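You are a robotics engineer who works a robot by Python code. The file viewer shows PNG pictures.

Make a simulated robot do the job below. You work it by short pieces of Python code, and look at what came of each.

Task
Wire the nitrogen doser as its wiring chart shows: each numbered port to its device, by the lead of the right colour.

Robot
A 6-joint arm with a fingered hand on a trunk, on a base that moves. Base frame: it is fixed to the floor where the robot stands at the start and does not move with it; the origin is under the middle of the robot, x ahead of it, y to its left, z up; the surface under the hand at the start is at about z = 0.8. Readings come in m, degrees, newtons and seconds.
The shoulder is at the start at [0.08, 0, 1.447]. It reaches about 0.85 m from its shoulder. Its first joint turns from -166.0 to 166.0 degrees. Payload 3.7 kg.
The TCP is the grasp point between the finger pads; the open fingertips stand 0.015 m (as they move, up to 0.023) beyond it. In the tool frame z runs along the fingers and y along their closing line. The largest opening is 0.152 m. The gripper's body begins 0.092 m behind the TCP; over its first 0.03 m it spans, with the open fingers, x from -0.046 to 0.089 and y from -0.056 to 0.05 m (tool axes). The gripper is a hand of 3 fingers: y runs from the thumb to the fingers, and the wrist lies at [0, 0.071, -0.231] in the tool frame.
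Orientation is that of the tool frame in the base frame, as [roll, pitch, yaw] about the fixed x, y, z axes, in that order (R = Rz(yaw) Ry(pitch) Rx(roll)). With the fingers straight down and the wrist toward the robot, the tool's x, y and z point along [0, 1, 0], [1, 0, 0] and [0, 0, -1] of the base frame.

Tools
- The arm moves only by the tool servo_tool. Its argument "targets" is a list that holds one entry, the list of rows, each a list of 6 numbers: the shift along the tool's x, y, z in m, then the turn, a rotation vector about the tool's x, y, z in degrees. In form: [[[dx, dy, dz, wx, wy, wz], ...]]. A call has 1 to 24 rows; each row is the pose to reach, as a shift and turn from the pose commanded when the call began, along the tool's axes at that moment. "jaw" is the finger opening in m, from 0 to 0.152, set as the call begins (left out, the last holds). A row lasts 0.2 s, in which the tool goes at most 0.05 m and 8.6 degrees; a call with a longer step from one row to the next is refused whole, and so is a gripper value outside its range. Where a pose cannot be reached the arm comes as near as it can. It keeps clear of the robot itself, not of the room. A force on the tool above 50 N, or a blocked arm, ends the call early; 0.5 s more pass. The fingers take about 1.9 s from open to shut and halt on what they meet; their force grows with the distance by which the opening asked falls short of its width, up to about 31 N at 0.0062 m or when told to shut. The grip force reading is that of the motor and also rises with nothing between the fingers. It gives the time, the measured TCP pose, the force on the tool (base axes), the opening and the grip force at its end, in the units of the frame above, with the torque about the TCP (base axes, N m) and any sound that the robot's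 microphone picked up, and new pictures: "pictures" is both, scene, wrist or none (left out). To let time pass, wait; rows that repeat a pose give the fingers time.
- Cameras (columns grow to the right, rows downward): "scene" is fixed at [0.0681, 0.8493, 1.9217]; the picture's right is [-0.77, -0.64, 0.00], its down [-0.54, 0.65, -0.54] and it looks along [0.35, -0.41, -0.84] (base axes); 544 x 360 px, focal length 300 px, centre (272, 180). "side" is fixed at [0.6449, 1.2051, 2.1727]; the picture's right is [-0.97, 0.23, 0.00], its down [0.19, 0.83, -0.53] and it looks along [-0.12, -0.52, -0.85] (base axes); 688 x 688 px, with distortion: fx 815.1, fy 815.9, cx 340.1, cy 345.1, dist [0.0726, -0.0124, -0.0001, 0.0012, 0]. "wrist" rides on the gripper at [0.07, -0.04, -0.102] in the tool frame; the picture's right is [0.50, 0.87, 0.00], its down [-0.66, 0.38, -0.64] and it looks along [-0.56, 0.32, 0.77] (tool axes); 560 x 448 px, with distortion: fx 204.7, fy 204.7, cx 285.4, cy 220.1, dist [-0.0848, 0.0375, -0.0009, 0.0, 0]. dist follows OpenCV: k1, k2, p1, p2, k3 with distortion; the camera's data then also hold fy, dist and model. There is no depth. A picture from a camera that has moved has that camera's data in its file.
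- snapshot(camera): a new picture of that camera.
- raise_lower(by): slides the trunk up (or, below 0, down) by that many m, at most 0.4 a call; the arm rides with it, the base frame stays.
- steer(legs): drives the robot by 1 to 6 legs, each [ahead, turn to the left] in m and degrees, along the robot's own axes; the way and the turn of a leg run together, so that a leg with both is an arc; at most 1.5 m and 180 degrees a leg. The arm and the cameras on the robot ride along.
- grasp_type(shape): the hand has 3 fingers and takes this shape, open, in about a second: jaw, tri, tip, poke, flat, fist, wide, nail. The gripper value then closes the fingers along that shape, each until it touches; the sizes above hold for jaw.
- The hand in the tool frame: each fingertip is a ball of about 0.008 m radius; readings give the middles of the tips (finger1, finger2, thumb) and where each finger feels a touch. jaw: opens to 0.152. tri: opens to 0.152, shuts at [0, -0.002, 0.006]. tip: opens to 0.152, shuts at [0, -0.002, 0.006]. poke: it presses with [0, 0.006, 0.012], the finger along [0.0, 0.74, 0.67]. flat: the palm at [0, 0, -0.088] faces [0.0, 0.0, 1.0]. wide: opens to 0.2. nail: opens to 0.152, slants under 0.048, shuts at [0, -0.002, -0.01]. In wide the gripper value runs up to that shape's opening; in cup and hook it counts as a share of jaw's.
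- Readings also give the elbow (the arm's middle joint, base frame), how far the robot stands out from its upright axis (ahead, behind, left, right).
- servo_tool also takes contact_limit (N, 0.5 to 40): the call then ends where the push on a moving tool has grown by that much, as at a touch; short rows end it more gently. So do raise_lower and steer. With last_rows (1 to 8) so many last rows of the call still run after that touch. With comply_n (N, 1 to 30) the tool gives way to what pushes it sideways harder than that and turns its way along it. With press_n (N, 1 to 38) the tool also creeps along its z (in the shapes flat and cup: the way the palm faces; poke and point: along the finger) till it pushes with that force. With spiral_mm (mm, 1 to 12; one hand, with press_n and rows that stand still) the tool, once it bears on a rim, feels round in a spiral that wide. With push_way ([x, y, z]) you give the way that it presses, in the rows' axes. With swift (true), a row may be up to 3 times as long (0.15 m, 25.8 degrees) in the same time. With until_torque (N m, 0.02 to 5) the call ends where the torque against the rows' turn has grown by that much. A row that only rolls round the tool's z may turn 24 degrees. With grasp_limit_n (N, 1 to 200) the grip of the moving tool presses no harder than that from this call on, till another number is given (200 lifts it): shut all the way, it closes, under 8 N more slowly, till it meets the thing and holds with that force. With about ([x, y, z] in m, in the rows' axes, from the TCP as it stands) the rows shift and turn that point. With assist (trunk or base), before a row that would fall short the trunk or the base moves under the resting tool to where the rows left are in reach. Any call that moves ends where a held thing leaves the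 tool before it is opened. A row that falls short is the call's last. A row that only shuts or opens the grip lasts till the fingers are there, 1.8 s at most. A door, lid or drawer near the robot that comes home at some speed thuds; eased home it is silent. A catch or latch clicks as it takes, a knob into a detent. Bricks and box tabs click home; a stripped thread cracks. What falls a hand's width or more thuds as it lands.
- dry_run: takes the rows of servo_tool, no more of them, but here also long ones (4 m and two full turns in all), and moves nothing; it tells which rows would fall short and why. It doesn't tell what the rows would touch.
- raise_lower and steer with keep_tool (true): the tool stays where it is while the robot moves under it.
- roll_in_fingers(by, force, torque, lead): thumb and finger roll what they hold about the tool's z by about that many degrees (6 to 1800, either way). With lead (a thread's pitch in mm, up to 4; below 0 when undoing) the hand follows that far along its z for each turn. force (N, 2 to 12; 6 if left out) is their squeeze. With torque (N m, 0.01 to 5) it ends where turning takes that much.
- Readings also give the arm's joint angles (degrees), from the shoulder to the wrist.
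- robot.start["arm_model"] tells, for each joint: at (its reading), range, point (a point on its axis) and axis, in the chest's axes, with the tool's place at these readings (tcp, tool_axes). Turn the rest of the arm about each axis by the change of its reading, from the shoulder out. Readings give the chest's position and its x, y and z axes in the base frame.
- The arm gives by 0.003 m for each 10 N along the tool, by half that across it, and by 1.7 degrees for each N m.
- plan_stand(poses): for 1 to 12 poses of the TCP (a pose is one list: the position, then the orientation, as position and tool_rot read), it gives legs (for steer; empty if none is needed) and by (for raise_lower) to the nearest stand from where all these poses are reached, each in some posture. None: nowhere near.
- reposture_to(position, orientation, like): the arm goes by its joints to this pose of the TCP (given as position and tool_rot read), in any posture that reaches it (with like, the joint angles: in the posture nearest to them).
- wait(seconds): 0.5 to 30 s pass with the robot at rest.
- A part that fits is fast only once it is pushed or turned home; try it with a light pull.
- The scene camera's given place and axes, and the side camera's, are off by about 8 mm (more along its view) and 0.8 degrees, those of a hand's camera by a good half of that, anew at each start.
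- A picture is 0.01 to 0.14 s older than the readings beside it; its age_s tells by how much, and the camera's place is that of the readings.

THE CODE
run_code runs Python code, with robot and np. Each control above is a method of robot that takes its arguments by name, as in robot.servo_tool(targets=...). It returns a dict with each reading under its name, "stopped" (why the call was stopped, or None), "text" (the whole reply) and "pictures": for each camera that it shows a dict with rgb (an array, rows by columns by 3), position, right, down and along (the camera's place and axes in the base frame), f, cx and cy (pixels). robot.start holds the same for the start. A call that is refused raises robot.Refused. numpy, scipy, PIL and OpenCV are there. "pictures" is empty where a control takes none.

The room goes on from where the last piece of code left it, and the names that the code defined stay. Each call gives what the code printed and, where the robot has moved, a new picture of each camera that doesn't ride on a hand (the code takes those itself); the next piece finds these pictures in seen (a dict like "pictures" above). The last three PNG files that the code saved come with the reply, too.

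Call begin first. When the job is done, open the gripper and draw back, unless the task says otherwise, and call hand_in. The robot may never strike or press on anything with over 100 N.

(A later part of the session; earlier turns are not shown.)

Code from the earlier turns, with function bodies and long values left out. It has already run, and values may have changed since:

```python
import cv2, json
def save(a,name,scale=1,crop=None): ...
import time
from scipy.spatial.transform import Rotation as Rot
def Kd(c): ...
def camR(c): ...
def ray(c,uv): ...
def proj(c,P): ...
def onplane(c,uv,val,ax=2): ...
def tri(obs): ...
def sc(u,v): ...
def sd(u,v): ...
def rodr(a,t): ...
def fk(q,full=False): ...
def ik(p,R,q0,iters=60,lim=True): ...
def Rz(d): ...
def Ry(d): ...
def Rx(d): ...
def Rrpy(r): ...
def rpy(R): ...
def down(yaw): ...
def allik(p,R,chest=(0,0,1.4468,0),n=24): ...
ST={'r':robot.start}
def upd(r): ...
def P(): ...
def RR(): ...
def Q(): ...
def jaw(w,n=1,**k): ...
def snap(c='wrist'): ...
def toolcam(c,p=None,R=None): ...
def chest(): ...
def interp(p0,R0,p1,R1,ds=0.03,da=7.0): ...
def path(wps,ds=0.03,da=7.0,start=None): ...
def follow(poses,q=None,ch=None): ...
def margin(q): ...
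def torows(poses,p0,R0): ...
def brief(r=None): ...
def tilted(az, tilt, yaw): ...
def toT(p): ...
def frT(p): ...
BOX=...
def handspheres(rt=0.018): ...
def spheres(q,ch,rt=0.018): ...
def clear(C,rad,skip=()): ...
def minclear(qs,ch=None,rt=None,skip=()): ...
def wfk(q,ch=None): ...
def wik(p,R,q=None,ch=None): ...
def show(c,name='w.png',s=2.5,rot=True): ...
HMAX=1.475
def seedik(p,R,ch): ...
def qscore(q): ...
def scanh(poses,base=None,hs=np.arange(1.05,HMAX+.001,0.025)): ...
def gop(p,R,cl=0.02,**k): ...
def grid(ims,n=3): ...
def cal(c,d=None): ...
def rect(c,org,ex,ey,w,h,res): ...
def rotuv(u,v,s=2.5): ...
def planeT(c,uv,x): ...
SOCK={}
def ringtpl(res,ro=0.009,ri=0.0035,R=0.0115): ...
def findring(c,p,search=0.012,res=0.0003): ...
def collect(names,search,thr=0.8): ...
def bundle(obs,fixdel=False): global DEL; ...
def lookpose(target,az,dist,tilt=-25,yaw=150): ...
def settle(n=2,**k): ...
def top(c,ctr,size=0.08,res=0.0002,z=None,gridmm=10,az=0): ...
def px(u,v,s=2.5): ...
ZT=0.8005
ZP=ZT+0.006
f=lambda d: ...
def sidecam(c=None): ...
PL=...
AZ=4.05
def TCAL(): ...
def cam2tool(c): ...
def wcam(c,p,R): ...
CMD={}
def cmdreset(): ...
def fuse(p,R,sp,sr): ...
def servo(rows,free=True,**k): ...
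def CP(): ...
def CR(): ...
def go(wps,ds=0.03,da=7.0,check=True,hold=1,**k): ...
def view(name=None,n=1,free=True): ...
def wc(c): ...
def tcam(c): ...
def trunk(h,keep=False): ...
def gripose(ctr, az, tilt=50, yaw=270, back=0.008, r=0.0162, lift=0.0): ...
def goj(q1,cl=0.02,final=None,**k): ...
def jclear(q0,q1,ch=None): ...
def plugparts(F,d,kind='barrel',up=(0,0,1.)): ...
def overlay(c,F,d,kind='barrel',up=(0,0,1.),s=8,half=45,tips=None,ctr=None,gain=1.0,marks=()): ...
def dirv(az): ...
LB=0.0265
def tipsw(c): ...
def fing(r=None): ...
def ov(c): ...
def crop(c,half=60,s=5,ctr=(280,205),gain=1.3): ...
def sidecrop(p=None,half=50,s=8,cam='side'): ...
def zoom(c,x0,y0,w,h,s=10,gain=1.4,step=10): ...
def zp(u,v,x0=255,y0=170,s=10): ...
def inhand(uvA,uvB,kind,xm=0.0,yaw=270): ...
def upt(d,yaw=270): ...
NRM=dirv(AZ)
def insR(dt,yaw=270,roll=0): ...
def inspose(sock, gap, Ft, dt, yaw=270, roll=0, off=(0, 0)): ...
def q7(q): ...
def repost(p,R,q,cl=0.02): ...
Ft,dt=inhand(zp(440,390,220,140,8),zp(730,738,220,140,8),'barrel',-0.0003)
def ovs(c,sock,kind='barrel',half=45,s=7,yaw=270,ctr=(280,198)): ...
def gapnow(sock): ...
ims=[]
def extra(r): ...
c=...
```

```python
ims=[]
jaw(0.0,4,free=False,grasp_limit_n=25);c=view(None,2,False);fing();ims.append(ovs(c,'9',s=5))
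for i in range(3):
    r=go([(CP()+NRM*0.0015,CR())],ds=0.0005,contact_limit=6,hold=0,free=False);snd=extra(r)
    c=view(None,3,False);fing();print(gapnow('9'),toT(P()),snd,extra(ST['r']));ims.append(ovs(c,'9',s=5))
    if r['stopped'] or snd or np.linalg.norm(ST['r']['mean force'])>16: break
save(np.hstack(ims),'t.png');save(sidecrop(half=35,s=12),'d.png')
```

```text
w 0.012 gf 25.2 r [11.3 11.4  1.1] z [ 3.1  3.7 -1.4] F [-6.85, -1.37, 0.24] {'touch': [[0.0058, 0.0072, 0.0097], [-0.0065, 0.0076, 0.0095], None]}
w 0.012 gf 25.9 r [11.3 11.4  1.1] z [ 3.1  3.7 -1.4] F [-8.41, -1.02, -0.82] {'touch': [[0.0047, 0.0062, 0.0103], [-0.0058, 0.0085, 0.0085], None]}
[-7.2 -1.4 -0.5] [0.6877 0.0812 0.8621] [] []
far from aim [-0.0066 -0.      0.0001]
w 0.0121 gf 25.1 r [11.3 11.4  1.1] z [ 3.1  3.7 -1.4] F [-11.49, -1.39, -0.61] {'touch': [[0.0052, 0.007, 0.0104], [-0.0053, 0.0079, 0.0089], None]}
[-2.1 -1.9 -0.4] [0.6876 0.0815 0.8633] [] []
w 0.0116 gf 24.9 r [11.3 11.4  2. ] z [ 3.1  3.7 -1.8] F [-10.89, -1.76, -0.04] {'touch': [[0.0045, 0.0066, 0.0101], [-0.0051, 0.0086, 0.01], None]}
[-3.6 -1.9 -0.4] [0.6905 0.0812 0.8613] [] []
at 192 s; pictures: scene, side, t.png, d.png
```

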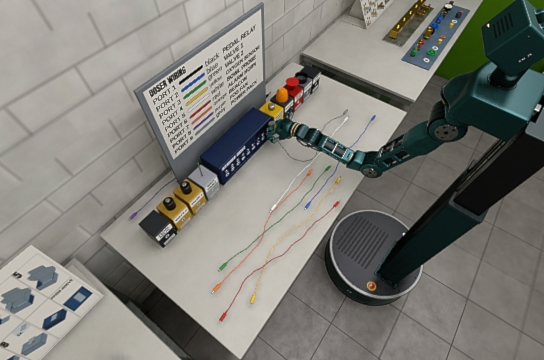

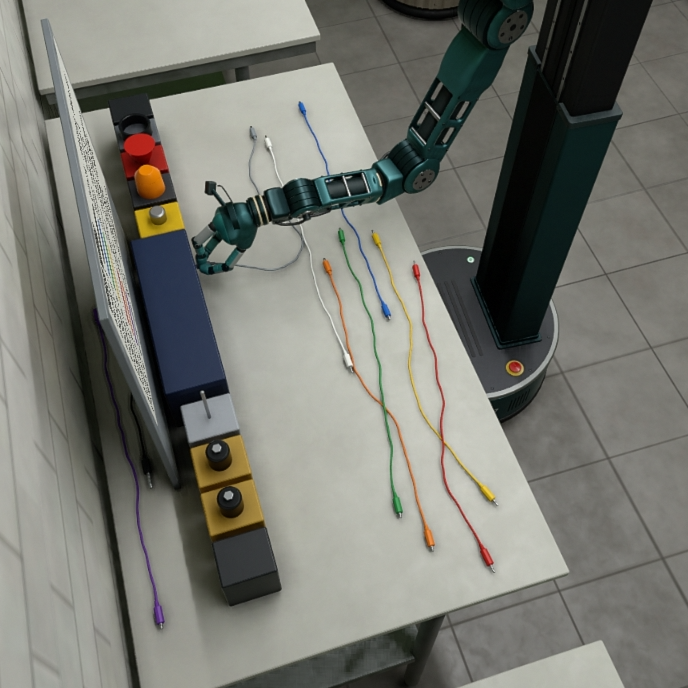

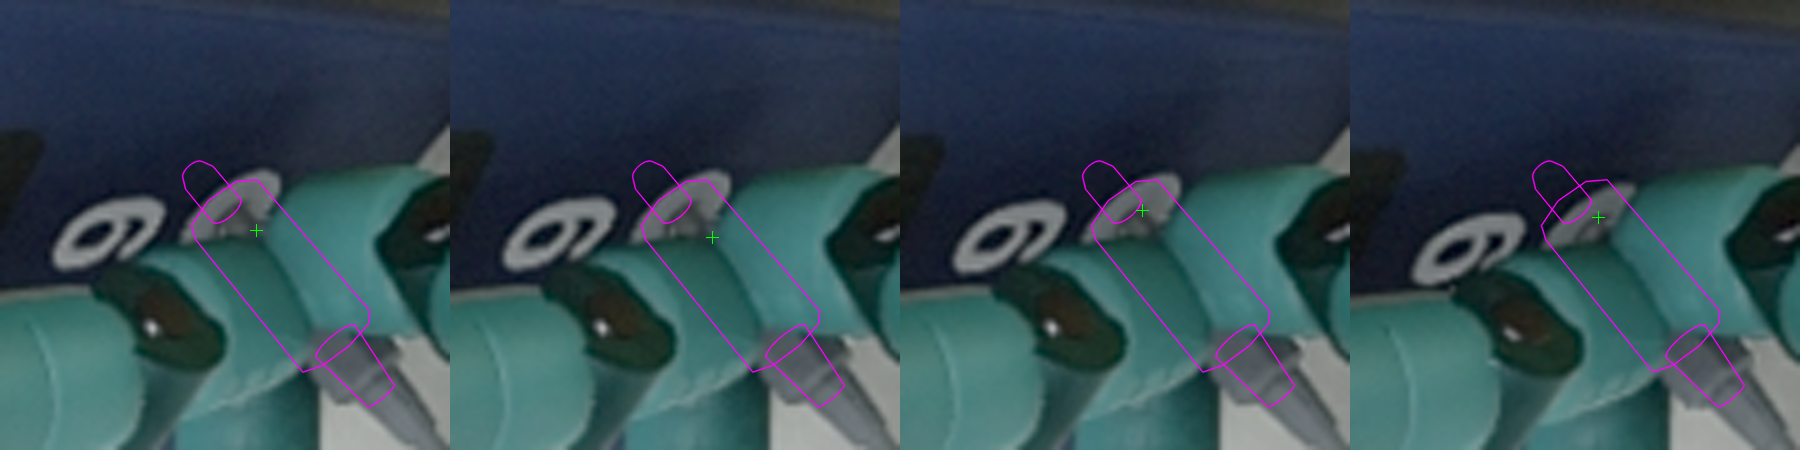

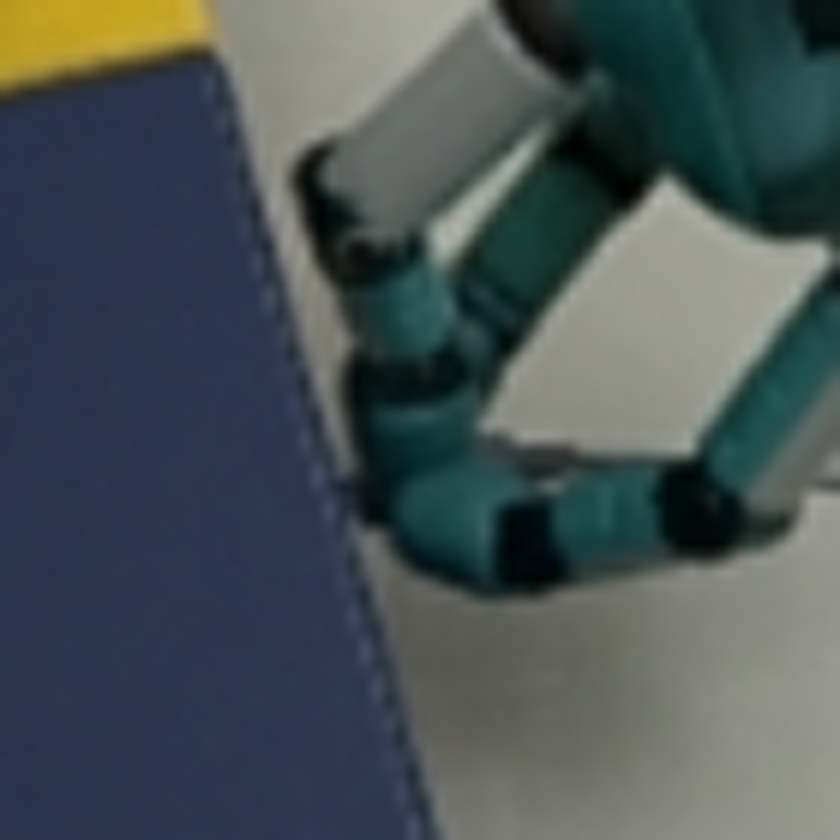

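```python
def servo(rows,free=True,**k):
    r=upd(robot.servo_tool(targets=[[list(map(float,x)) for x in rows]],**k))
    ex=[l for l in extra(r) if not l.startswith('stopped in row')]
    if ex: print('  >>',ex)
    if r['stopped'] or any(x in k for x in('press_n','comply_n','assist')): cmdreset();return r
    l=np.array(rows[-1],float);d=np.linalg.norm(l[:3]);a=np.linalg.norm(l[3:])
    CMD['p']=CMD['p']+CMD['R']@l[:3];CMD['R']=CMD['R']@Rot.from_rotvec(np.radians(l[3:])).as_matrix()
    if d>0 or a>0:
        CMD['v']+=(1e-4+0.004*d+1e-5*a)**2;CMD['w']+=(0.02+0.3*d+0.001*a)**2
        if np.linalg.norm(P()-CMD['p'])>(0.006 if free else 0.02): print('far from aim',P()-CMD['p']);cmdreset()
        elif free: fuse(P(),RR(),0.9e-3,0.1)
    if free and 'wrist' in r['pictures']: fuse(*cam2tool(r['pictures']['wrist']),0.6e-3,0.05)
    return r
ims=[]
for i in range(4):
    r=go([(CP()+NRM*0.0015,CR())],ds=0.0005,contact_limit=6,hold=0,free=False);snd=extra(r)
    c=view(None,3,False);fing();print(toT(P()),toT(cam2tool(c)[0]));ims.append(ovs(c,'9',s=5))
    if r['stopped'] or snd or np.linalg.norm(ST['r']['mean force'])>16: break
save(np.hstack(ims),'t.png');save(sidecrop(half=35,s=12),'d.png')
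```

```text
w 0.0115 gf 24.6 r [11.3 11.4  2. ] z [ 3.1  3.7 -1.8] F [-10.11, -1.35, 0.04] {'touch': [[0.0052, 0.0069, 0.0094], [-0.0049, 0.0077, 0.0101], None]}
[0.6917 0.08   0.8621] [0.6907 0.0809 0.8611]
  >> ['heard: snap']
w 0.0115 gf 24.9 r [11.3 11.4  2. ] z [ 3.1  3.7 -1.8] F [-11.73, -1.33, -0.09] {'touch': [[0.0051, 0.0074, 0.0101], [-0.0056, 0.0079, 0.0103], None]}
[0.6924 0.0808 0.8626] [0.6916 0.0813 0.8628]
at 195 s; pictures: scene, side, t.png, d.png
```

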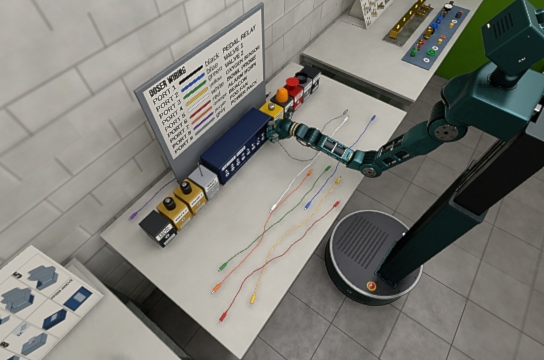

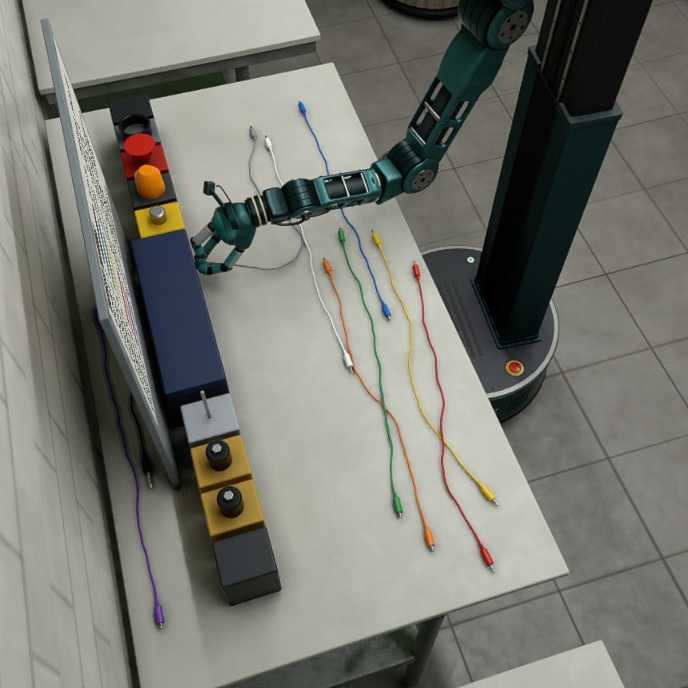

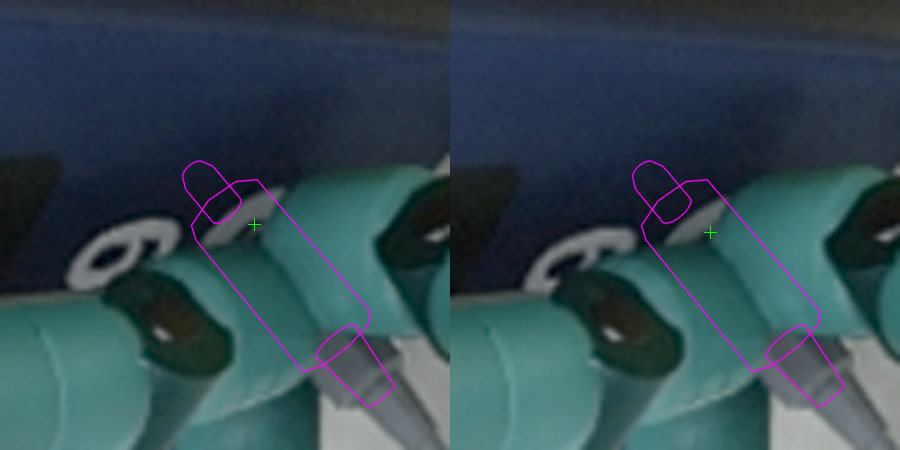

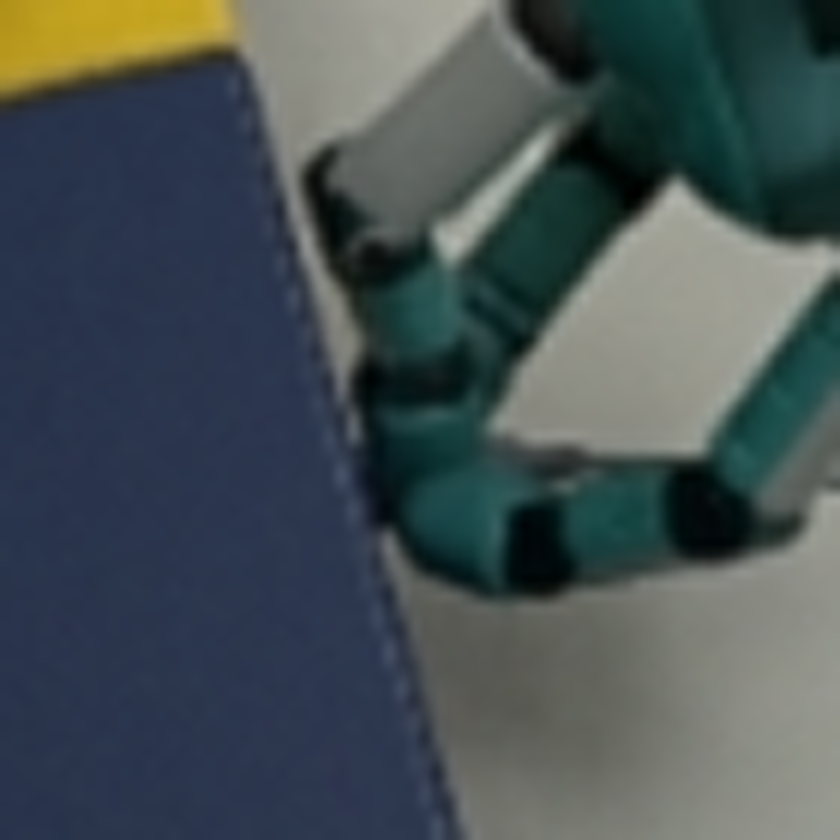

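```python
r=go([(CP()+NRM*0.0015,CR())],ds=0.0005,contact_limit=5,hold=0,free=False);c=view(None,3,False);fing();print(toT(P()))
for i in range(6):
    F=np.array(ST['r']['mean force'])
    if -F@NRM<1.5: break
    go([(CP()-NRM*min(0.003,max(0.0008,0.0003*(-F@NRM))),CR())],ds=0.001,hold=3,free=False);fing()
jaw(0.0,4,free=False,grasp_limit_n=2);fing()
go([(CP()-NRM*0.004,CR())],ds=0.001,hold=3,free=False);fing()
go([(CP()-NRM*0.006,CR())],ds=0.001,hold=3,free=False);fing();print(toT(P()))
c=view(None,1,False);save(ovs(c,'9'),'t.png')
```

```text
w 0.0116 gf 25.2 r [11.3 11.4  2. ] z [ 3.1  3.7 -1.8] F [-13.25, -2.75, 0.98] {'touch': [[0.005, 0.0069, 0.0099], [-0.0057, 0.0085, 0.0095], [0.0019, 0.0024, 0.0069]]}
[0.6925 0.081  0.8626]
w 0.0116 gf 25.0 r [11.3 11.4  2. ] z [ 3.1  3.7 -1.8] F [-8.74, -1.56, 0.8] {'touch': [[0.0052, 0.0068, 0.0098], [-0.0045, 0.0078, 0.0097], None]}
w 0.0115 gf 25.0 r [11.3 11.4  2. ] z [ 3.1  3.7 -1.8] F [-3.03, -1.15, 0.33] {'touch': [[0.0056, 0.0075, 0.0097], [-0.0055, 0.0085, 0.0097], None]}
w 0.0115 gf 25.1 r [11.3 11.4  2. ] z [ 3.1  3.7 -1.8] F [-0.09, -0.31, 0.04] {'touch': [[0.0042, 0.0076, 0.0108], [-0.0046, 0.0074, 0.0098], None]}
w 0.013 gf 4.5 r [11.4 12.2  5.8] z [5.  3.9 2.1] F [-0.43, -0.73, 0.69] {'touch': [[0.005, 0.0077, 0.0079], [-0.005, 0.0081, 0.0057], [0.0015, -0.0123, 0.0071]]}
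w 0.0129 gf 2.2 r [13.2 14.6  9.5] z [4.5 5.6 3.9] F [-0.29, -0.94, 0.18] {'touch': [[0.0034, 0.0075, 0.0071], [-0.0049, 0.0085, 0.007], [-0.0001, -0.0149, 0.01]]}
w 0.0128 gf 1.6 r [13.2 14.6 11.8] z [4.5 5.6 4.7] F [0.98, 0.32, 1.71] {'touch': [[0.0041, 0.0081, 0.0068], [-0.0061, 0.0089, 0.0076], None]}
[0.682  0.0794 0.863 ]
at 206 s; pictures: scene, side, t.png
```

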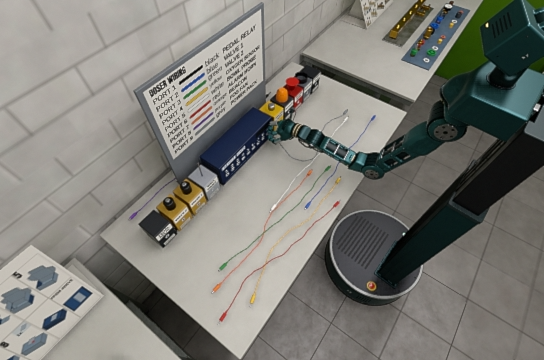

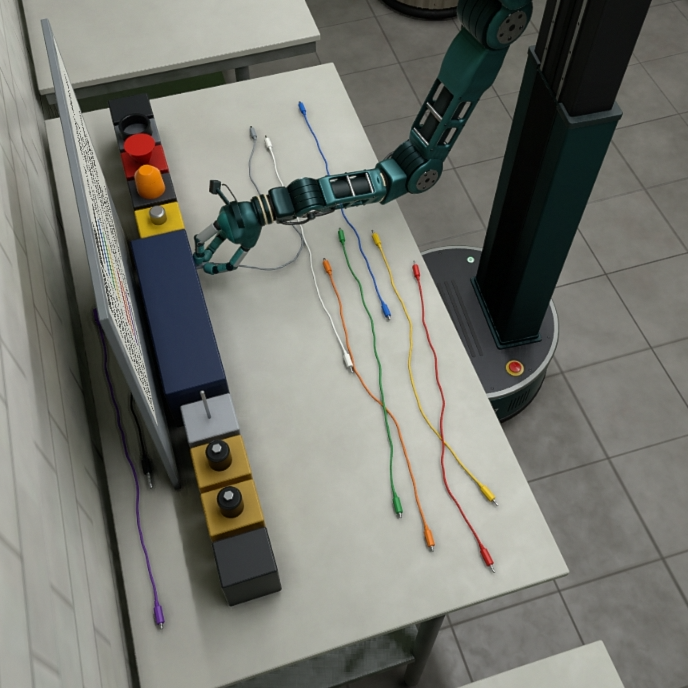

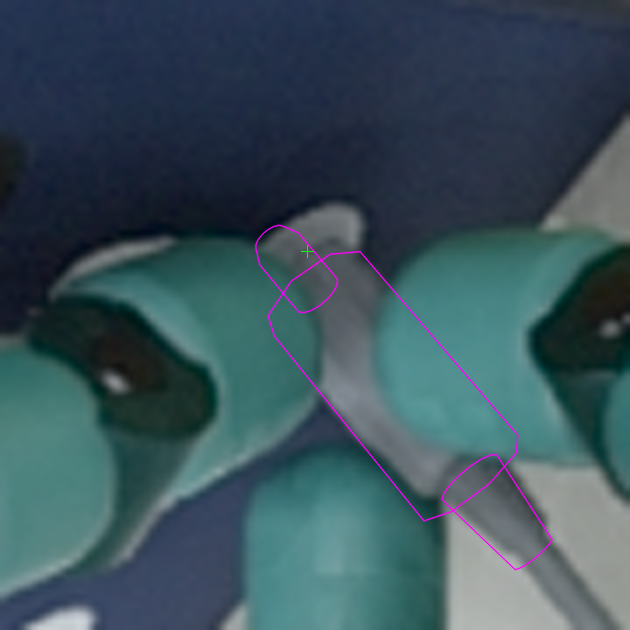

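```python
go([(CP()-NRM*0.003,CR())],ds=0.001,hold=4,free=False,jaw=0.016);fing()
go([(CP()-NRM*0.012+[0,0,0.02],CR()),(CP()-NRM*0.05+[0,0,0.03],CR())],ds=0.004,free=False);fing();cmdreset()
jaw(0.06,4);c=view('post9');brief()
save(overlay(wc(c),SOCK['9'],NRM,half=45,s=8,gain=1.6,marks=[SOCK['9'],SOCK['8']]),'t.png')
```

```text
w 0.0159 gf 0.0 r [16.5 16.1 15.9] z [6.  5.7 5.7] F [0.39, 0.03, 0.05] {}
w 0.0159 gf 0.2 r [16.5 16.1 15.9] z [6.  5.7 5.7] F [-0.2, -0.1, -0.5] {}
p [0.6207, 0.1259, 0.8931] rot [-133.6, 0.0, -84.6] F [-0.5, -0.8, 0.0] w 0.0602 gf 0.1 q [-18.0, 10.0, 107.0, 157.0, 33.0, 20.0] ch [-0.0, 0.0, 1.243, 0.0] stop None
at 215 s; pictures: scene, side, t.png
```

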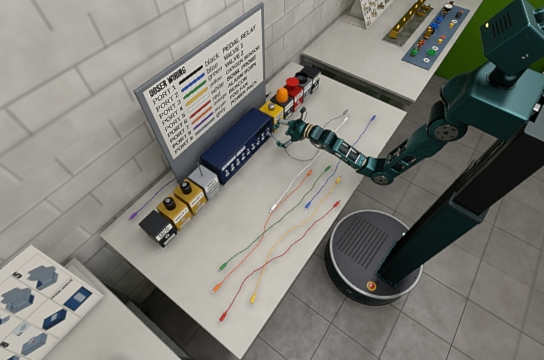

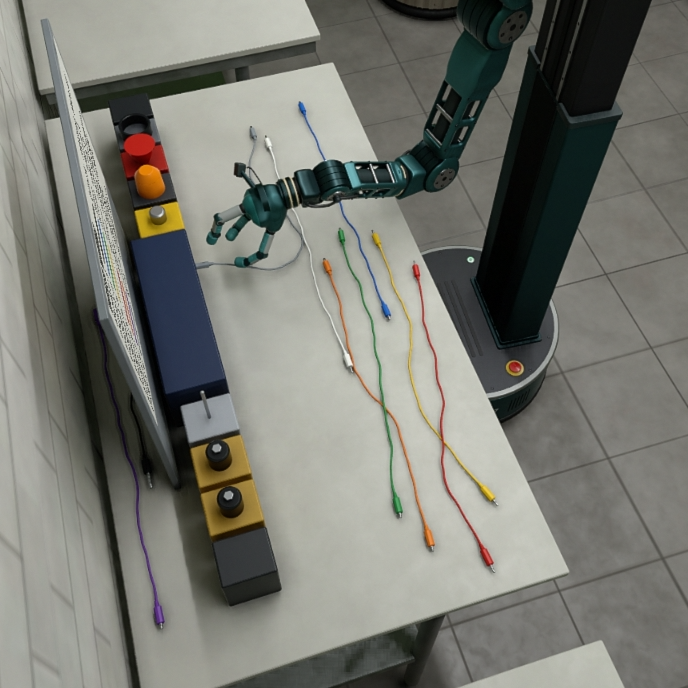

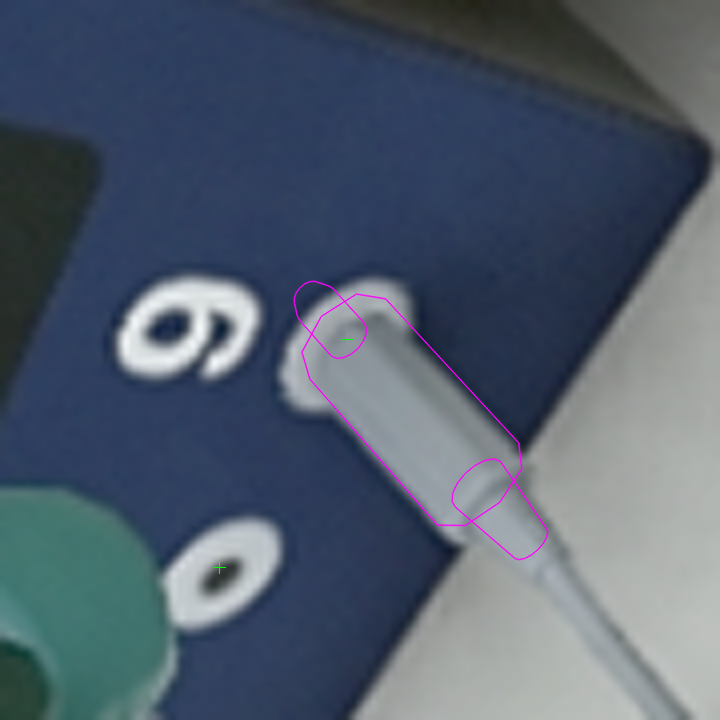

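```python
jaw(0.02,3)
pv=frT([0.655,toT(SOCK['9'])[1]+0.045,0.90]);Rv=tilted(AZ,30,270)
for s in seedik(pv,Rv,chest()):print(s.round(),jclear(Q(),s))
ps=path([(pv,Rv)]);qs,es=follow(ps);print(es.max(),minclear(qs),qs[-1].round())
```

```text
[ -22.   26.   97.  -21.  -56. -162.] (0.0291, 'devs')
0.004760932392866122 (0.0288, 'devs') [-22.  26.  97. 159.  55.  18.]
at 217 s; pictures: scene, side
```

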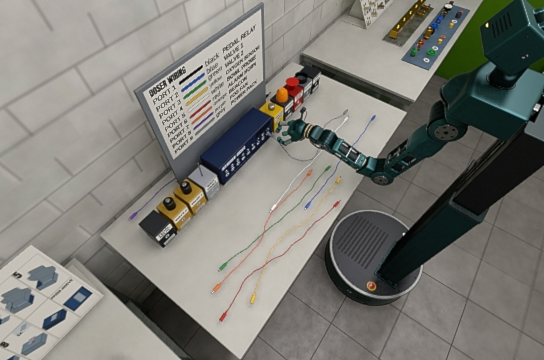

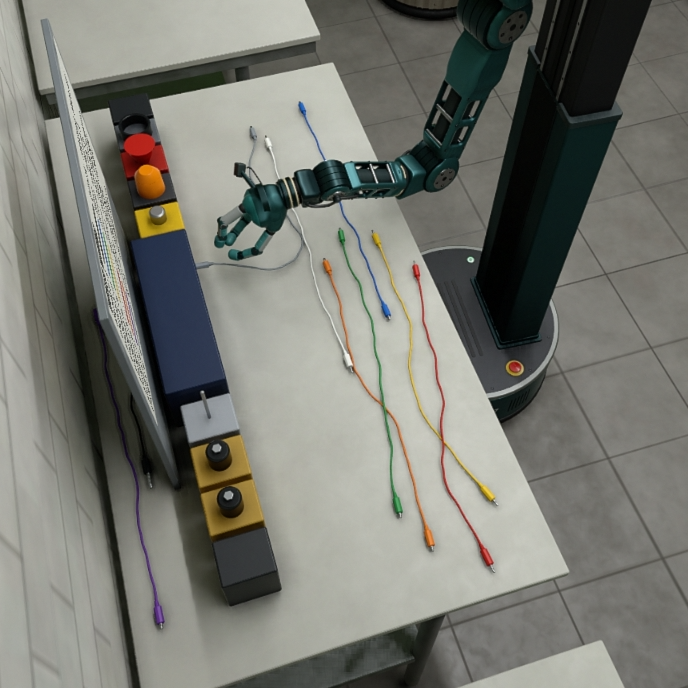

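```python
trunk(1.28)
go([(pv,Rv)]);c=view('post9b');brief()
cc=wc(c)
q8,s8,_=findring(cc,SOCK['8'],0.005);print(q8-SOCK['8'],s8)
save(overlay(cc,SOCK['9'],NRM,half=40,s=10,gain=1.6,marks=[SOCK['9'],SOCK['8']]),'t.png')
uv=proj(cc,SOCK['9']).astype(int);save(zoom(c,uv[0]-30,uv[1]-30,80,80),'d.png')
```

```text
p [0.6433, 0.1717, 0.9001] rot [-149.8, 0.0, -86.1] F [0.0, 0.2, 0.4] w 0.0203 gf 0.0 q [-22.0, 23.0, 93.0, 157.0, 49.0, 22.0] ch [0.001, -0.0, 1.279, 0.0] stop None
[-0.0001  0.0012 -0.001 ] 0.974123
at 220 s; pictures: scene, side, t.png, d.png
```

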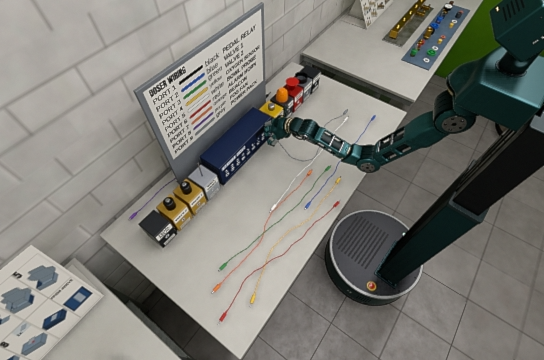

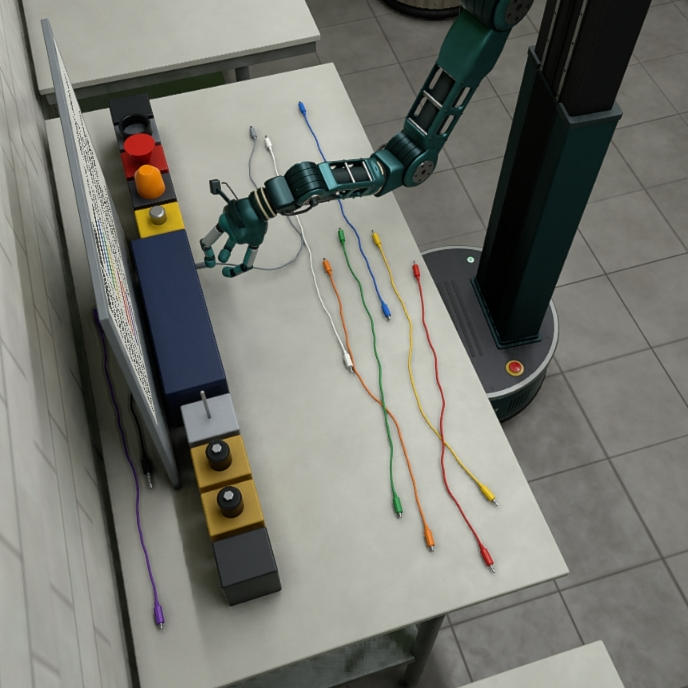

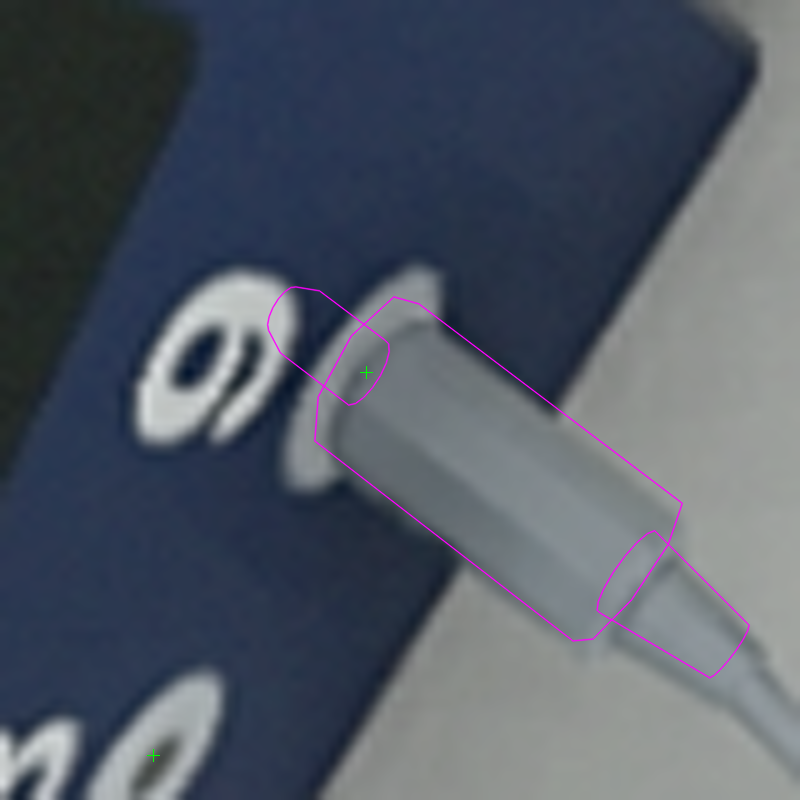

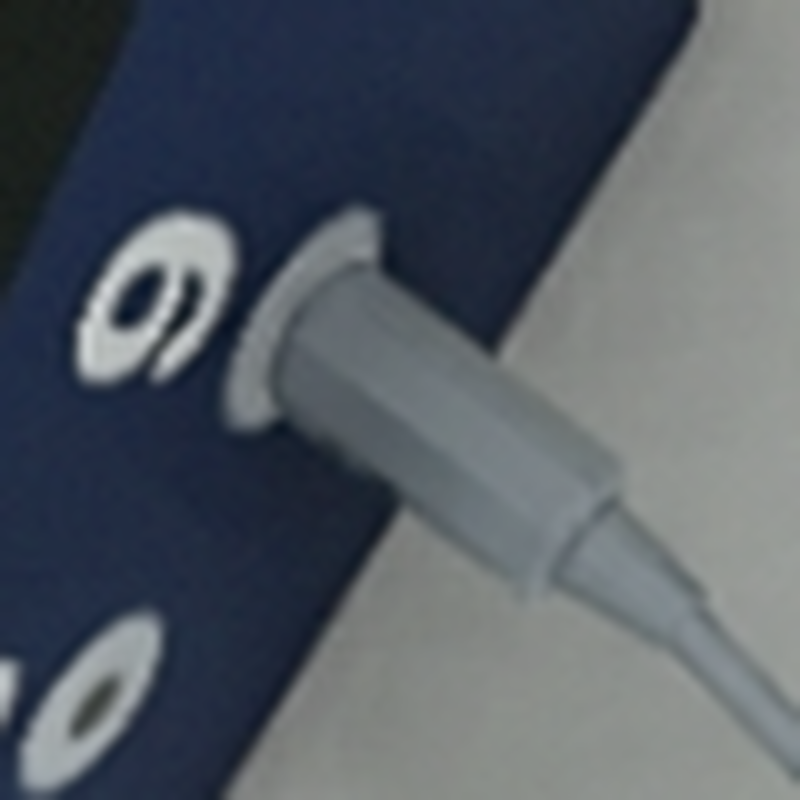

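```python
SOCK['power']=frT([0.7065,-0.355,0.848])
for k,y in {'probe':0.457,'v1':0.542,'v2':0.627,'relay':0.712}.items(): SOCK[k]=frT([0.7075,y,0.849])
print({k:toT(v).round(4).tolist() for k,v in SOCK.items()})
BOX['devs']=([0.707,-0.40,ZT],[0.80,0.76,0.902]);BOX['doser']=([0.707,0.04,ZT],[0.81,0.405,0.92])
F0=np.array([0,-0.0045,0.0235]);D0t=np.array([0,-np.cos(np.radians(48)),np.sin(np.radians(48))])
def nominal(yaw): M=Rz(yaw-270);return M@F0,M@D0t
def options(poses,base=None,skip=(),hs=np.arange(1.05,HMAX+.001,0.025),rt=0.018,minc=0.012):
    ch=chest();base=(ch[0],ch[1],ch[3]) if base is None else base;res=[]
    pp=path(poses[1:],start=poses[0])
    for h in hs:
        c=(base[0],base[1],h,base[2])
        for s in seedik(*poses[0],c):
            qs,es=follow(pp,s,c)
            if es.max()>1e-3: continue
            qa=np.vstack([s,qs]);cl=9
            for q in qa[[0,len(qa)//2,-1]]:
                C,rad=spheres(q,c,rt);cl=min(cl,min(clear(C[18:],rad[18:],skip).values()))
            if cl<minc: continue
            res.append(dict(score=min(qscore(qa),25)+0.1*qscore(qa)+min(cl,0.04)*300,h=float(h),q0=s,q1=qa[-1],cl=cl,m=qscore(qa)))
    return sorted(res,key=lambda x:-x['score'])
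def pickposes(ctr,az,yaw=270,tilt=50):
    p,R=gripose(ctr,az,tilt,yaw,back=0.007)
    return [(p-R[:,2]*0.05+[0,0,0.04],R),(p-R[:,2]*0.05,R),(p,R),(p+[0,0,0.07],R)]
def insposes(sock,yaw=270,roll=0,Fd=None):
    F,d=nominal(yaw) if Fd is None else Fd
    a=inspose(sock,0.08,F,d,yaw,roll);return [(a[0]+[0,0,0.04],a[1]),inspose(sock,0.04,F,d,yaw,roll),inspose(sock,-0.005,F,d,yaw,roll)]
def turnsum(q0,q1):
    Rs=[fk(q0+(q1-q0)*t)[1] for t in np.linspace(0,1,13)]
    return sum(np.degrees(Rot.from_matrix(a.T@b).magnitude()) for a,b in zip(Rs,Rs[1:]))
def fmt(o): return f"h={o['h']:.3f} m={o['m']:.0f} cl={o['cl']:.3f} q={o['q0'].round().astype(int).tolist()}"
def bybranch(os):
    out=[]
    for o in os:
        if not any(np.abs(o['q0'][3:]-u['q0'][3:]).max()<90 for u in out): out.append(o)
    return out
def plan(ctr,az,sock,base=None,yaws=(270,30),rolls=(0,)):
    out=[]
    for yaw in yaws:
        A=bybranch(options(pickposes(ctr,az,yaw),base))
        for roll in rolls:
            B=bybranch(options(insposes(sock,yaw,roll),base))
            for a in A:
                for b in B:
                    t=turnsum(a['q1'],b['q0']);out.append((min(a['score'],b['score'])-t*0.08,yaw,roll,a,b,t))
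    out.sort(key=lambda x:-x[0])
    for o in out[:4]: print(f'{o[0]:.0f} yaw {o[1]} roll {o[2]} | {fmt(o[3])} | {fmt(o[4])} | turn {o[5]:.0f}')
    return out
def sideview(x0,y0,x1,y1,s=3,name='d.png'):
    c=snap('side');im=zoom(c,x0,y0,x1-x0,y1-y0,s,1.0);save(im,name)
    ST['sv']=(x0,y0,s)
def fromside(a,b):
    x0,y0,s=ST['sv'];A=onplane(sidecam(),zp(*a,x0,y0,s),ZP);B=onplane(sidecam(),zp(*b,x0,y0,s),ZP)
    return A,float(np.degrees(np.arctan2(*(B-A)[1::-1])))
ST['sv']=(0,0,1)
ctr,az=fromside((252.5,133),(252,126));print(ctr,az)
t0=time.time();pl=plan(ctr,az,'power');print(time.time()-t0)
```

```text
{'1': [0.7087, 0.3695, 0.8489], '2': [0.7077, 0.3324, 0.8492], '3': [0.7076, 0.2962, 0.849], '4': [0.7073, 0.2599, 0.849], '5': [0.7062, 0.2235, 0.8496], '6': [0.7059, 0.1876, 0.8497], '7': [0.7067, 0.1517, 0.8492], '8': [0.7066, 0.1158, 0.8492], '9': [0.7065, 0.08, 0.849], 'oxy': [0.7073, -0.0115, 0.8485], 'beacon': [0.7082, -0.0967, 0.848], 'horn': [0.7077, -0.1817, 0.8477], 'fan': [0.7073, -0.2669, 0.8479], 'power': [0.7065, -0.355, 0.848], 'probe': [0.7075, 0.457, 0.849], 'v1': [0.7075, 0.542, 0.849], 'v2': [0.7075, 0.627, 0.849], 'relay': [0.7075, 0.712, 0.849]}
[ 0.5121 -0.2669  0.8065] -97.31779876217765
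8 yaw 270 roll 0 | h=1.200 m=18 cl=0.054 q=[0, 31, 79, -92, -97, -110] | h=1.250 m=4 cl=0.072 q=[45, 30, 74, -104, 51, -70] | turn 110
6 yaw 270 roll 0 | h=1.200 m=18 cl=0.054 q=[0, 31, 79, -92, -97, -110] | h=1.175 m=34 cl=0.051 q=[45, 33, 85, 66, -56, 127] | turn 328
2.1405367851257324
at 220 s; pictures: none, as the robot has not moved
```

```python
pl=plan(ctr,az,'power',rolls=(0,-15,-30,15))
print();pl2=plan(ctr,az,'power',base=(0.08,0,0),rolls=(0,-20))
print();pl2=plan(ctr,az,'power',base=(0.08,-0.2,94),rolls=(0,))
```

```text
17 yaw 30 roll -30 | h=1.300 m=37 cl=0.054 q=[9, 20, 95, -22, -78, 131] | h=1.250 m=12 cl=0.048 q=[35, 38, 79, 18, -103, 7] | turn 107
15 yaw 270 roll -30 | h=1.200 m=18 cl=0.054 q=[0, 31, 79, -92, -97, -110] | h=1.275 m=11 cl=0.068 q=[40, 22, 79, -104, 44, -102] | turn 107
12 yaw 270 roll -15 | h=1.200 m=18 cl=0.054 q=[0, 31, 79, -92, -97, -110] | h=1.275 m=8 cl=0.071 q=[42, 26, 75, -103, 47, -88] | turn 107
8 yaw 270 roll 0 | h=1.200 m=18 cl=0.054 q=[0, 31, 79, -92, -97, -110] | h=1.250 m=4 cl=0.072 q=[45, 30, 74, -104, 51, -70] | turn 110

20 yaw 30 roll -20 | h=1.350 m=38 cl=0.054 q=[11, 5, 104, -21, -72, 131] | h=1.350 m=15 cl=0.054 q=[44, 27, 77, 27, -100, -1] | turn 109
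7 yaw 270 roll -20 | h=1.225 m=18 cl=0.043 q=[0, 17, 97, -93, -96, -114] | h=1.225 m=38 cl=0.048 q=[49, 17, 100, 69, -58, 104] | turn 310
7 yaw 30 roll -20 | h=1.475 m=7 cl=0.054 q=[11, 6, 76, 152, 47, -36] | h=1.350 m=15 cl=0.054 q=[44, 27, 77, 27, -100, -1] | turn 165
6 yaw 270 roll -20 | h=1.225 m=18 cl=0.043 q=[0, 17, 97, -93, -96, -114] | h=1.350 m=2 cl=0.070 q=[49, 14, 76, -93, 53, -108] | turn 106

8 yaw 270 roll 0 | h=1.175 m=4 cl=0.044 q=[80, 36, 75, -98, -110, -113] | h=1.325 m=18 cl=0.072 q=[125, 17, 80, -102, 36, -77] | turn 110
7 yaw 30 roll 0 | h=1.275 m=25 cl=0.054 q=[86, 22, 97, -31, -88, 142] | h=1.250 m=4 cl=0.065 q=[126, 38, 77, 45, -111, 27] | turn 112
-10 yaw 270 roll 0 | h=1.175 m=4 cl=0.044 q=[80, 36, 75, -98, -110, -113] | h=1.200 m=26 cl=0.046 q=[125, 21, 101, 52, -48, 138] | turn 332
at 220 s; pictures: none, as the robot has not moved
```

```python
def travel(p,R,q,h,cl=0.045,dry=False):
    ch=list(chest());h0=ch[2]
    for hh in np.r_[np.arange(max(h0,h),HMAX,0.02),HMAX]:
        ch[2]=hh;mc=jclear(Q(),q,ch)
        if mc[0]>=cl: break
    else: raise RuntimeError(f'no clear way {mc}')
    if dry: return hh,mc
    if hh>h0+0.004:
        if trunk(hh)['stopped']: raise RuntimeError('trunk stopped')
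    r=repost(np.array(p)+[0,0,chest()[2]-h],R,q,cl=cl-0.01)
    if r['stopped']: raise RuntimeError('stopped')
    if np.abs(Q()-q).max()>15: raise RuntimeError(f'other posture {Q()}')
    r=trunk(h)
    if r['stopped']: raise RuntimeError('trunk stopped')
    return r
def teal(rgb):
    a=cv2.GaussianBlur(rgb,(0,0),0.7).astype(float);R_,G,B=a[...,0],a[...,1],a[...,2]
    m=(G>R_*1.25+3)&(B>R_*1.15+2)&(B<G*1.12)&(B>G*0.72)
    return cv2.dilate(cv2.morphologyEx(m.astype(np.uint8),cv2.MORPH_OPEN,np.ones((3,3))),np.ones((3,3)))>0
from scipy.ndimage import map_coordinates
from scipy.optimize import minimize
def contour(c,F,d,kind,up=(0,0,1.),n=(44,14,12)):
    parts=[proj(c,x) for x in plugparts(F,d,kind,up)];H=[cv2.convexHull(x.astype(np.float32))[:,0,:].astype(float) for x in parts]
    PP=[];NN=[];WW=[]
    for k,h in enumerate(H):
        e=np.roll(h,-1,0)-h;L=np.linalg.norm(e,axis=1);cum=np.r_[0,np.cumsum(L)];s=(np.arange(n[k])+.5)/n[k]*cum[-1]
        i=np.clip(np.searchsorted(cum,s)-1,0,len(h)-1);pts=h[i]+e[i]*((s-cum[i])/L[i])[:,None];nr=np.c_[e[i,1],-e[i,0]]/L[i,None]
        if ((pts-h.mean(0))*nr).sum()<0:nr=-nr
        w=np.ones(len(pts))
        for j,g in enumerate(H):
            if j==k: continue
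            eg=np.roll(g,-1,0)-g;ng=np.c_[eg[:,1],-eg[:,0]]/np.linalg.norm(eg,axis=1)[:,None]
            if ((g-g.mean(0))*ng).sum()<0:ng=-ng
            sd_=((pts[:,None,:]-g[None])*ng[None]).sum(2).max(1);w*=np.clip(sd_+0.2,0,1)
        if k==2:
            e2=proj(c,F-d*(LB+0.01))-proj(c,F-d*LB);w*=(nr@(e2/np.linalg.norm(e2))<0.6)
        PP.append(pts);NN.append(nr);WW.append(w)
    return np.vstack(PP),np.vstack(NN),np.concatenate(WW)
def feat(rgb,sig):
    a=np.log(cv2.GaussianBlur(rgb.astype(np.float32),(0,0),sig)+8)
    l=a.mean(2);return np.dstack([l,2.5*(a[...,0]-a[...,1]),2.5*(a[...,2]-a[...,1])])
def samp(Fm,pts): return np.stack([map_coordinates(Fm[...,k],[pts[:,1],pts[:,0]],order=1,mode='nearest') for k in range(Fm.shape[2])],1)
def escore(c,Fm,mask,F,d,kind,up=(0,0,1.),dl=0.8):
    pts,nr,w=contour(c,F,d,kind,up);g=np.linalg.norm(samp(Fm,pts+nr*dl)-samp(Fm,pts-nr*dl),axis=1)
    w=w*(1-map_coordinates(mask,[pts[:,1],pts[:,0]],order=1,mode='nearest'))
    return (w*np.tanh(g/0.45)).sum()/max(w.sum(),30)
def fitplug(c,ctr,az,kind,rng_=0.008,ra=16,z=None):
    z=ZP if z is None else z;mask=teal(c['rgb']).astype(np.float32)
    def sc_(x,Fm,dl): d=dirv(x[2]);return escore(c,Fm,mask,np.array([x[0]/1e3,x[1]/1e3,z])+d*LB/2,d,kind,dl=dl)
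    F1=feat(c['rgb'],1.2);F2=feat(c['rgb'],0.6);g=np.arange(-rng_,rng_+1e-6,0.002)*1e3
    L=sorted([(-sc_((ctr[0]*1e3+i,ctr[1]*1e3+j,az+a),F1,1.5),ctr[0]*1e3+i,ctr[1]*1e3+j,az+a) for i in g for j in g for a in np.arange(-ra,ra+.1,8)])
    best=None
    for l in L[:5]:
        x0=np.array(l[1:]);s=minimize(lambda x:-sc_(x,F2,0.8),x0,method='Nelder-Mead',options=dict(initial_simplex=x0+np.vstack([np.zeros(3),np.diag([1,1,3.])]),xatol=0.05,fatol=1e-4))
        if best is None or s.fun<best.fun:best=s
    return np.array([best.x[0]/1e3,best.x[1]/1e3,z]),best.x[2],-best.fun
def hover(ctr,az,o,yaw,tilt=50):
    ps=pickposes(ctr,az,yaw,tilt);travel(*ps[0],o['q0'],o['h']);go([ps[1]],jaw=0.03)
def locate(ctr,az,kind,rng_=0.008,ra=16,gain=1.3):
    c=view('loc',3);cc=wc(c);ctr2,az2,s=fitplug(cc,ctr,az,kind,rng_,ra);print('plug',ctr2,round(az2,1),'score',round(s,2),'moved',((ctr2-ctr)*1e3).round(1))
    save(overlay(cc,ctr2+LB/2*dirv(az2),dirv(az2),kind,half=55,s=5,gain=gain),'t.png');return ctr2,az2
pl=plan(ctr,az,'power',yaws=(270,),rolls=(-30,));_,yaw,roll,oa,ob,_=pl[0]
go([(CP()-NRM*0.05+[0,0,0.03],CR())],check=False)
hover(ctr,az,oa,yaw);brief()
ctr,az=locate(ctr,az,'barrel')
```

```text
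15 yaw 270 roll -30 | h=1.200 m=18 cl=0.054 q=[0, 31, 79, -92, -97, -110] | h=1.275 m=11 cl=0.068 q=[40, 22, 79, -104, 44, -102] | turn 107
8 yaw 270 roll -30 | h=1.200 m=18 cl=0.054 q=[0, 31, 79, -92, -97, -110] | h=1.200 m=29 cl=0.049 q=[40, 24, 92, 63, -50, 97] | turn 303
  >> ['out of reach, approached as far as the arm can: row 2 (row 2: joint 5 at its end (1 is at the shoulder); short by 0.024 m and 0.0 degrees)']
far from aim [ 0.0215  0.0014 -0.014 ]
p [0.5177, -0.2204, 0.8479] rot [-129.8, 0.0, 172.5] F [-0.4, -0.4, -0.4] w 0.0298 gf 0.0 q [0.0, 30.0, 71.0, -92.0, -97.0, -101.0] ch [-0.0, 0.0, 1.203, 0.0] stop None
plug [ 0.5117 -0.2695  0.8065] -87.5 score 0.52 moved [-0.4 -2.6  0. ]
at 234 s; pictures: scene, side, t.png
```

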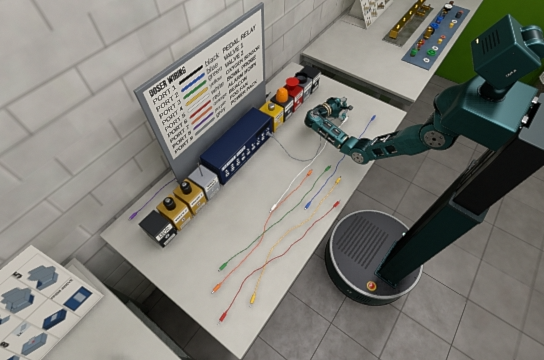

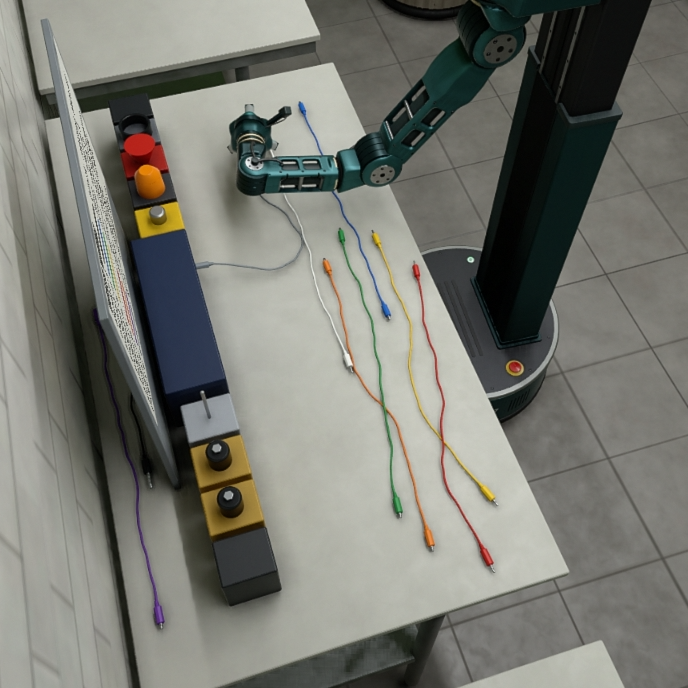

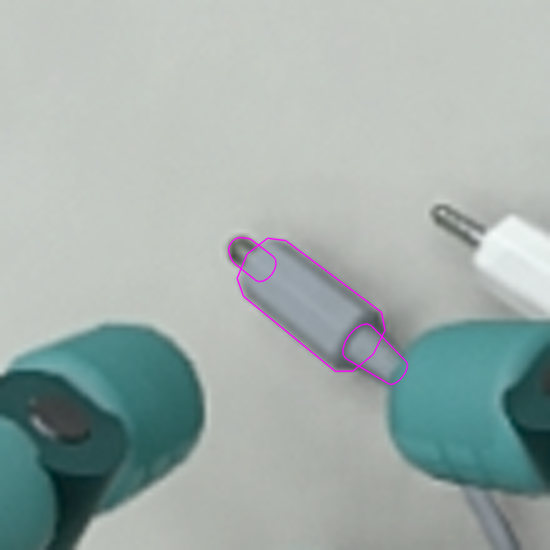

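```python
GREYR=(ctr.copy(),az)
ctr,az=PL['whiteR'];kind='jack';sock='5'
pl=plan(ctr,az,sock,yaws=(270,),rolls=(0,15,-15));_,yaw,roll,oa,ob,_=pl[0]
ps=pickposes(ctr,az,yaw)
go([(CP()+[0,0,0.02],CR())]);trunk(oa['h'],True)
go([(ps[1][0]+[0,0,0.005],ps[1][1])]);brief()
ctr,az=locate(ctr,az,kind,gain=1.0)
```

```text
25 yaw 270 roll 0 | h=1.225 m=19 cl=0.054 q=[-5, 21, 91, -92, -96, -112] | h=1.200 m=28 cl=0.040 q=[-41, 19, 104, -52, -49, -139] | turn 96
25 yaw 270 roll 15 | h=1.225 m=19 cl=0.054 q=[-5, 21, 91, -92, -96, -112] | h=1.200 m=25 cl=0.036 q=[-37, 16, 108, -47, -47, -128] | turn 96
25 yaw 270 roll -15 | h=1.225 m=19 cl=0.054 q=[-5, 21, 91, -92, -96, -112] | h=1.225 m=28 cl=0.065 q=[-44, 20, 96, -61, -48, -143] | turn 97
3 yaw 270 roll 15 | h=1.225 m=19 cl=0.054 q=[-5, 21, 91, -92, -96, -112] | h=1.350 m=20 cl=0.052 q=[-37, 12, 81, 98, 33, 97] | turn 382
p [0.4867, -0.1838, 0.8551] rot [-130.0, 0.1, 179.5] F [-0.5, 0.7, 0.4] w 0.0298 gf 0.1 q [-5.0, 20.0, 86.0, -92.0, -96.0, -106.0] ch [0.001, 0.0, 1.222, 0.0] stop None
plug [ 0.4826 -0.2261  0.8065] -86.6 score 0.32 moved [-2.8  1.5  0. ]
at 237 s; pictures: scene, side, t.png
```

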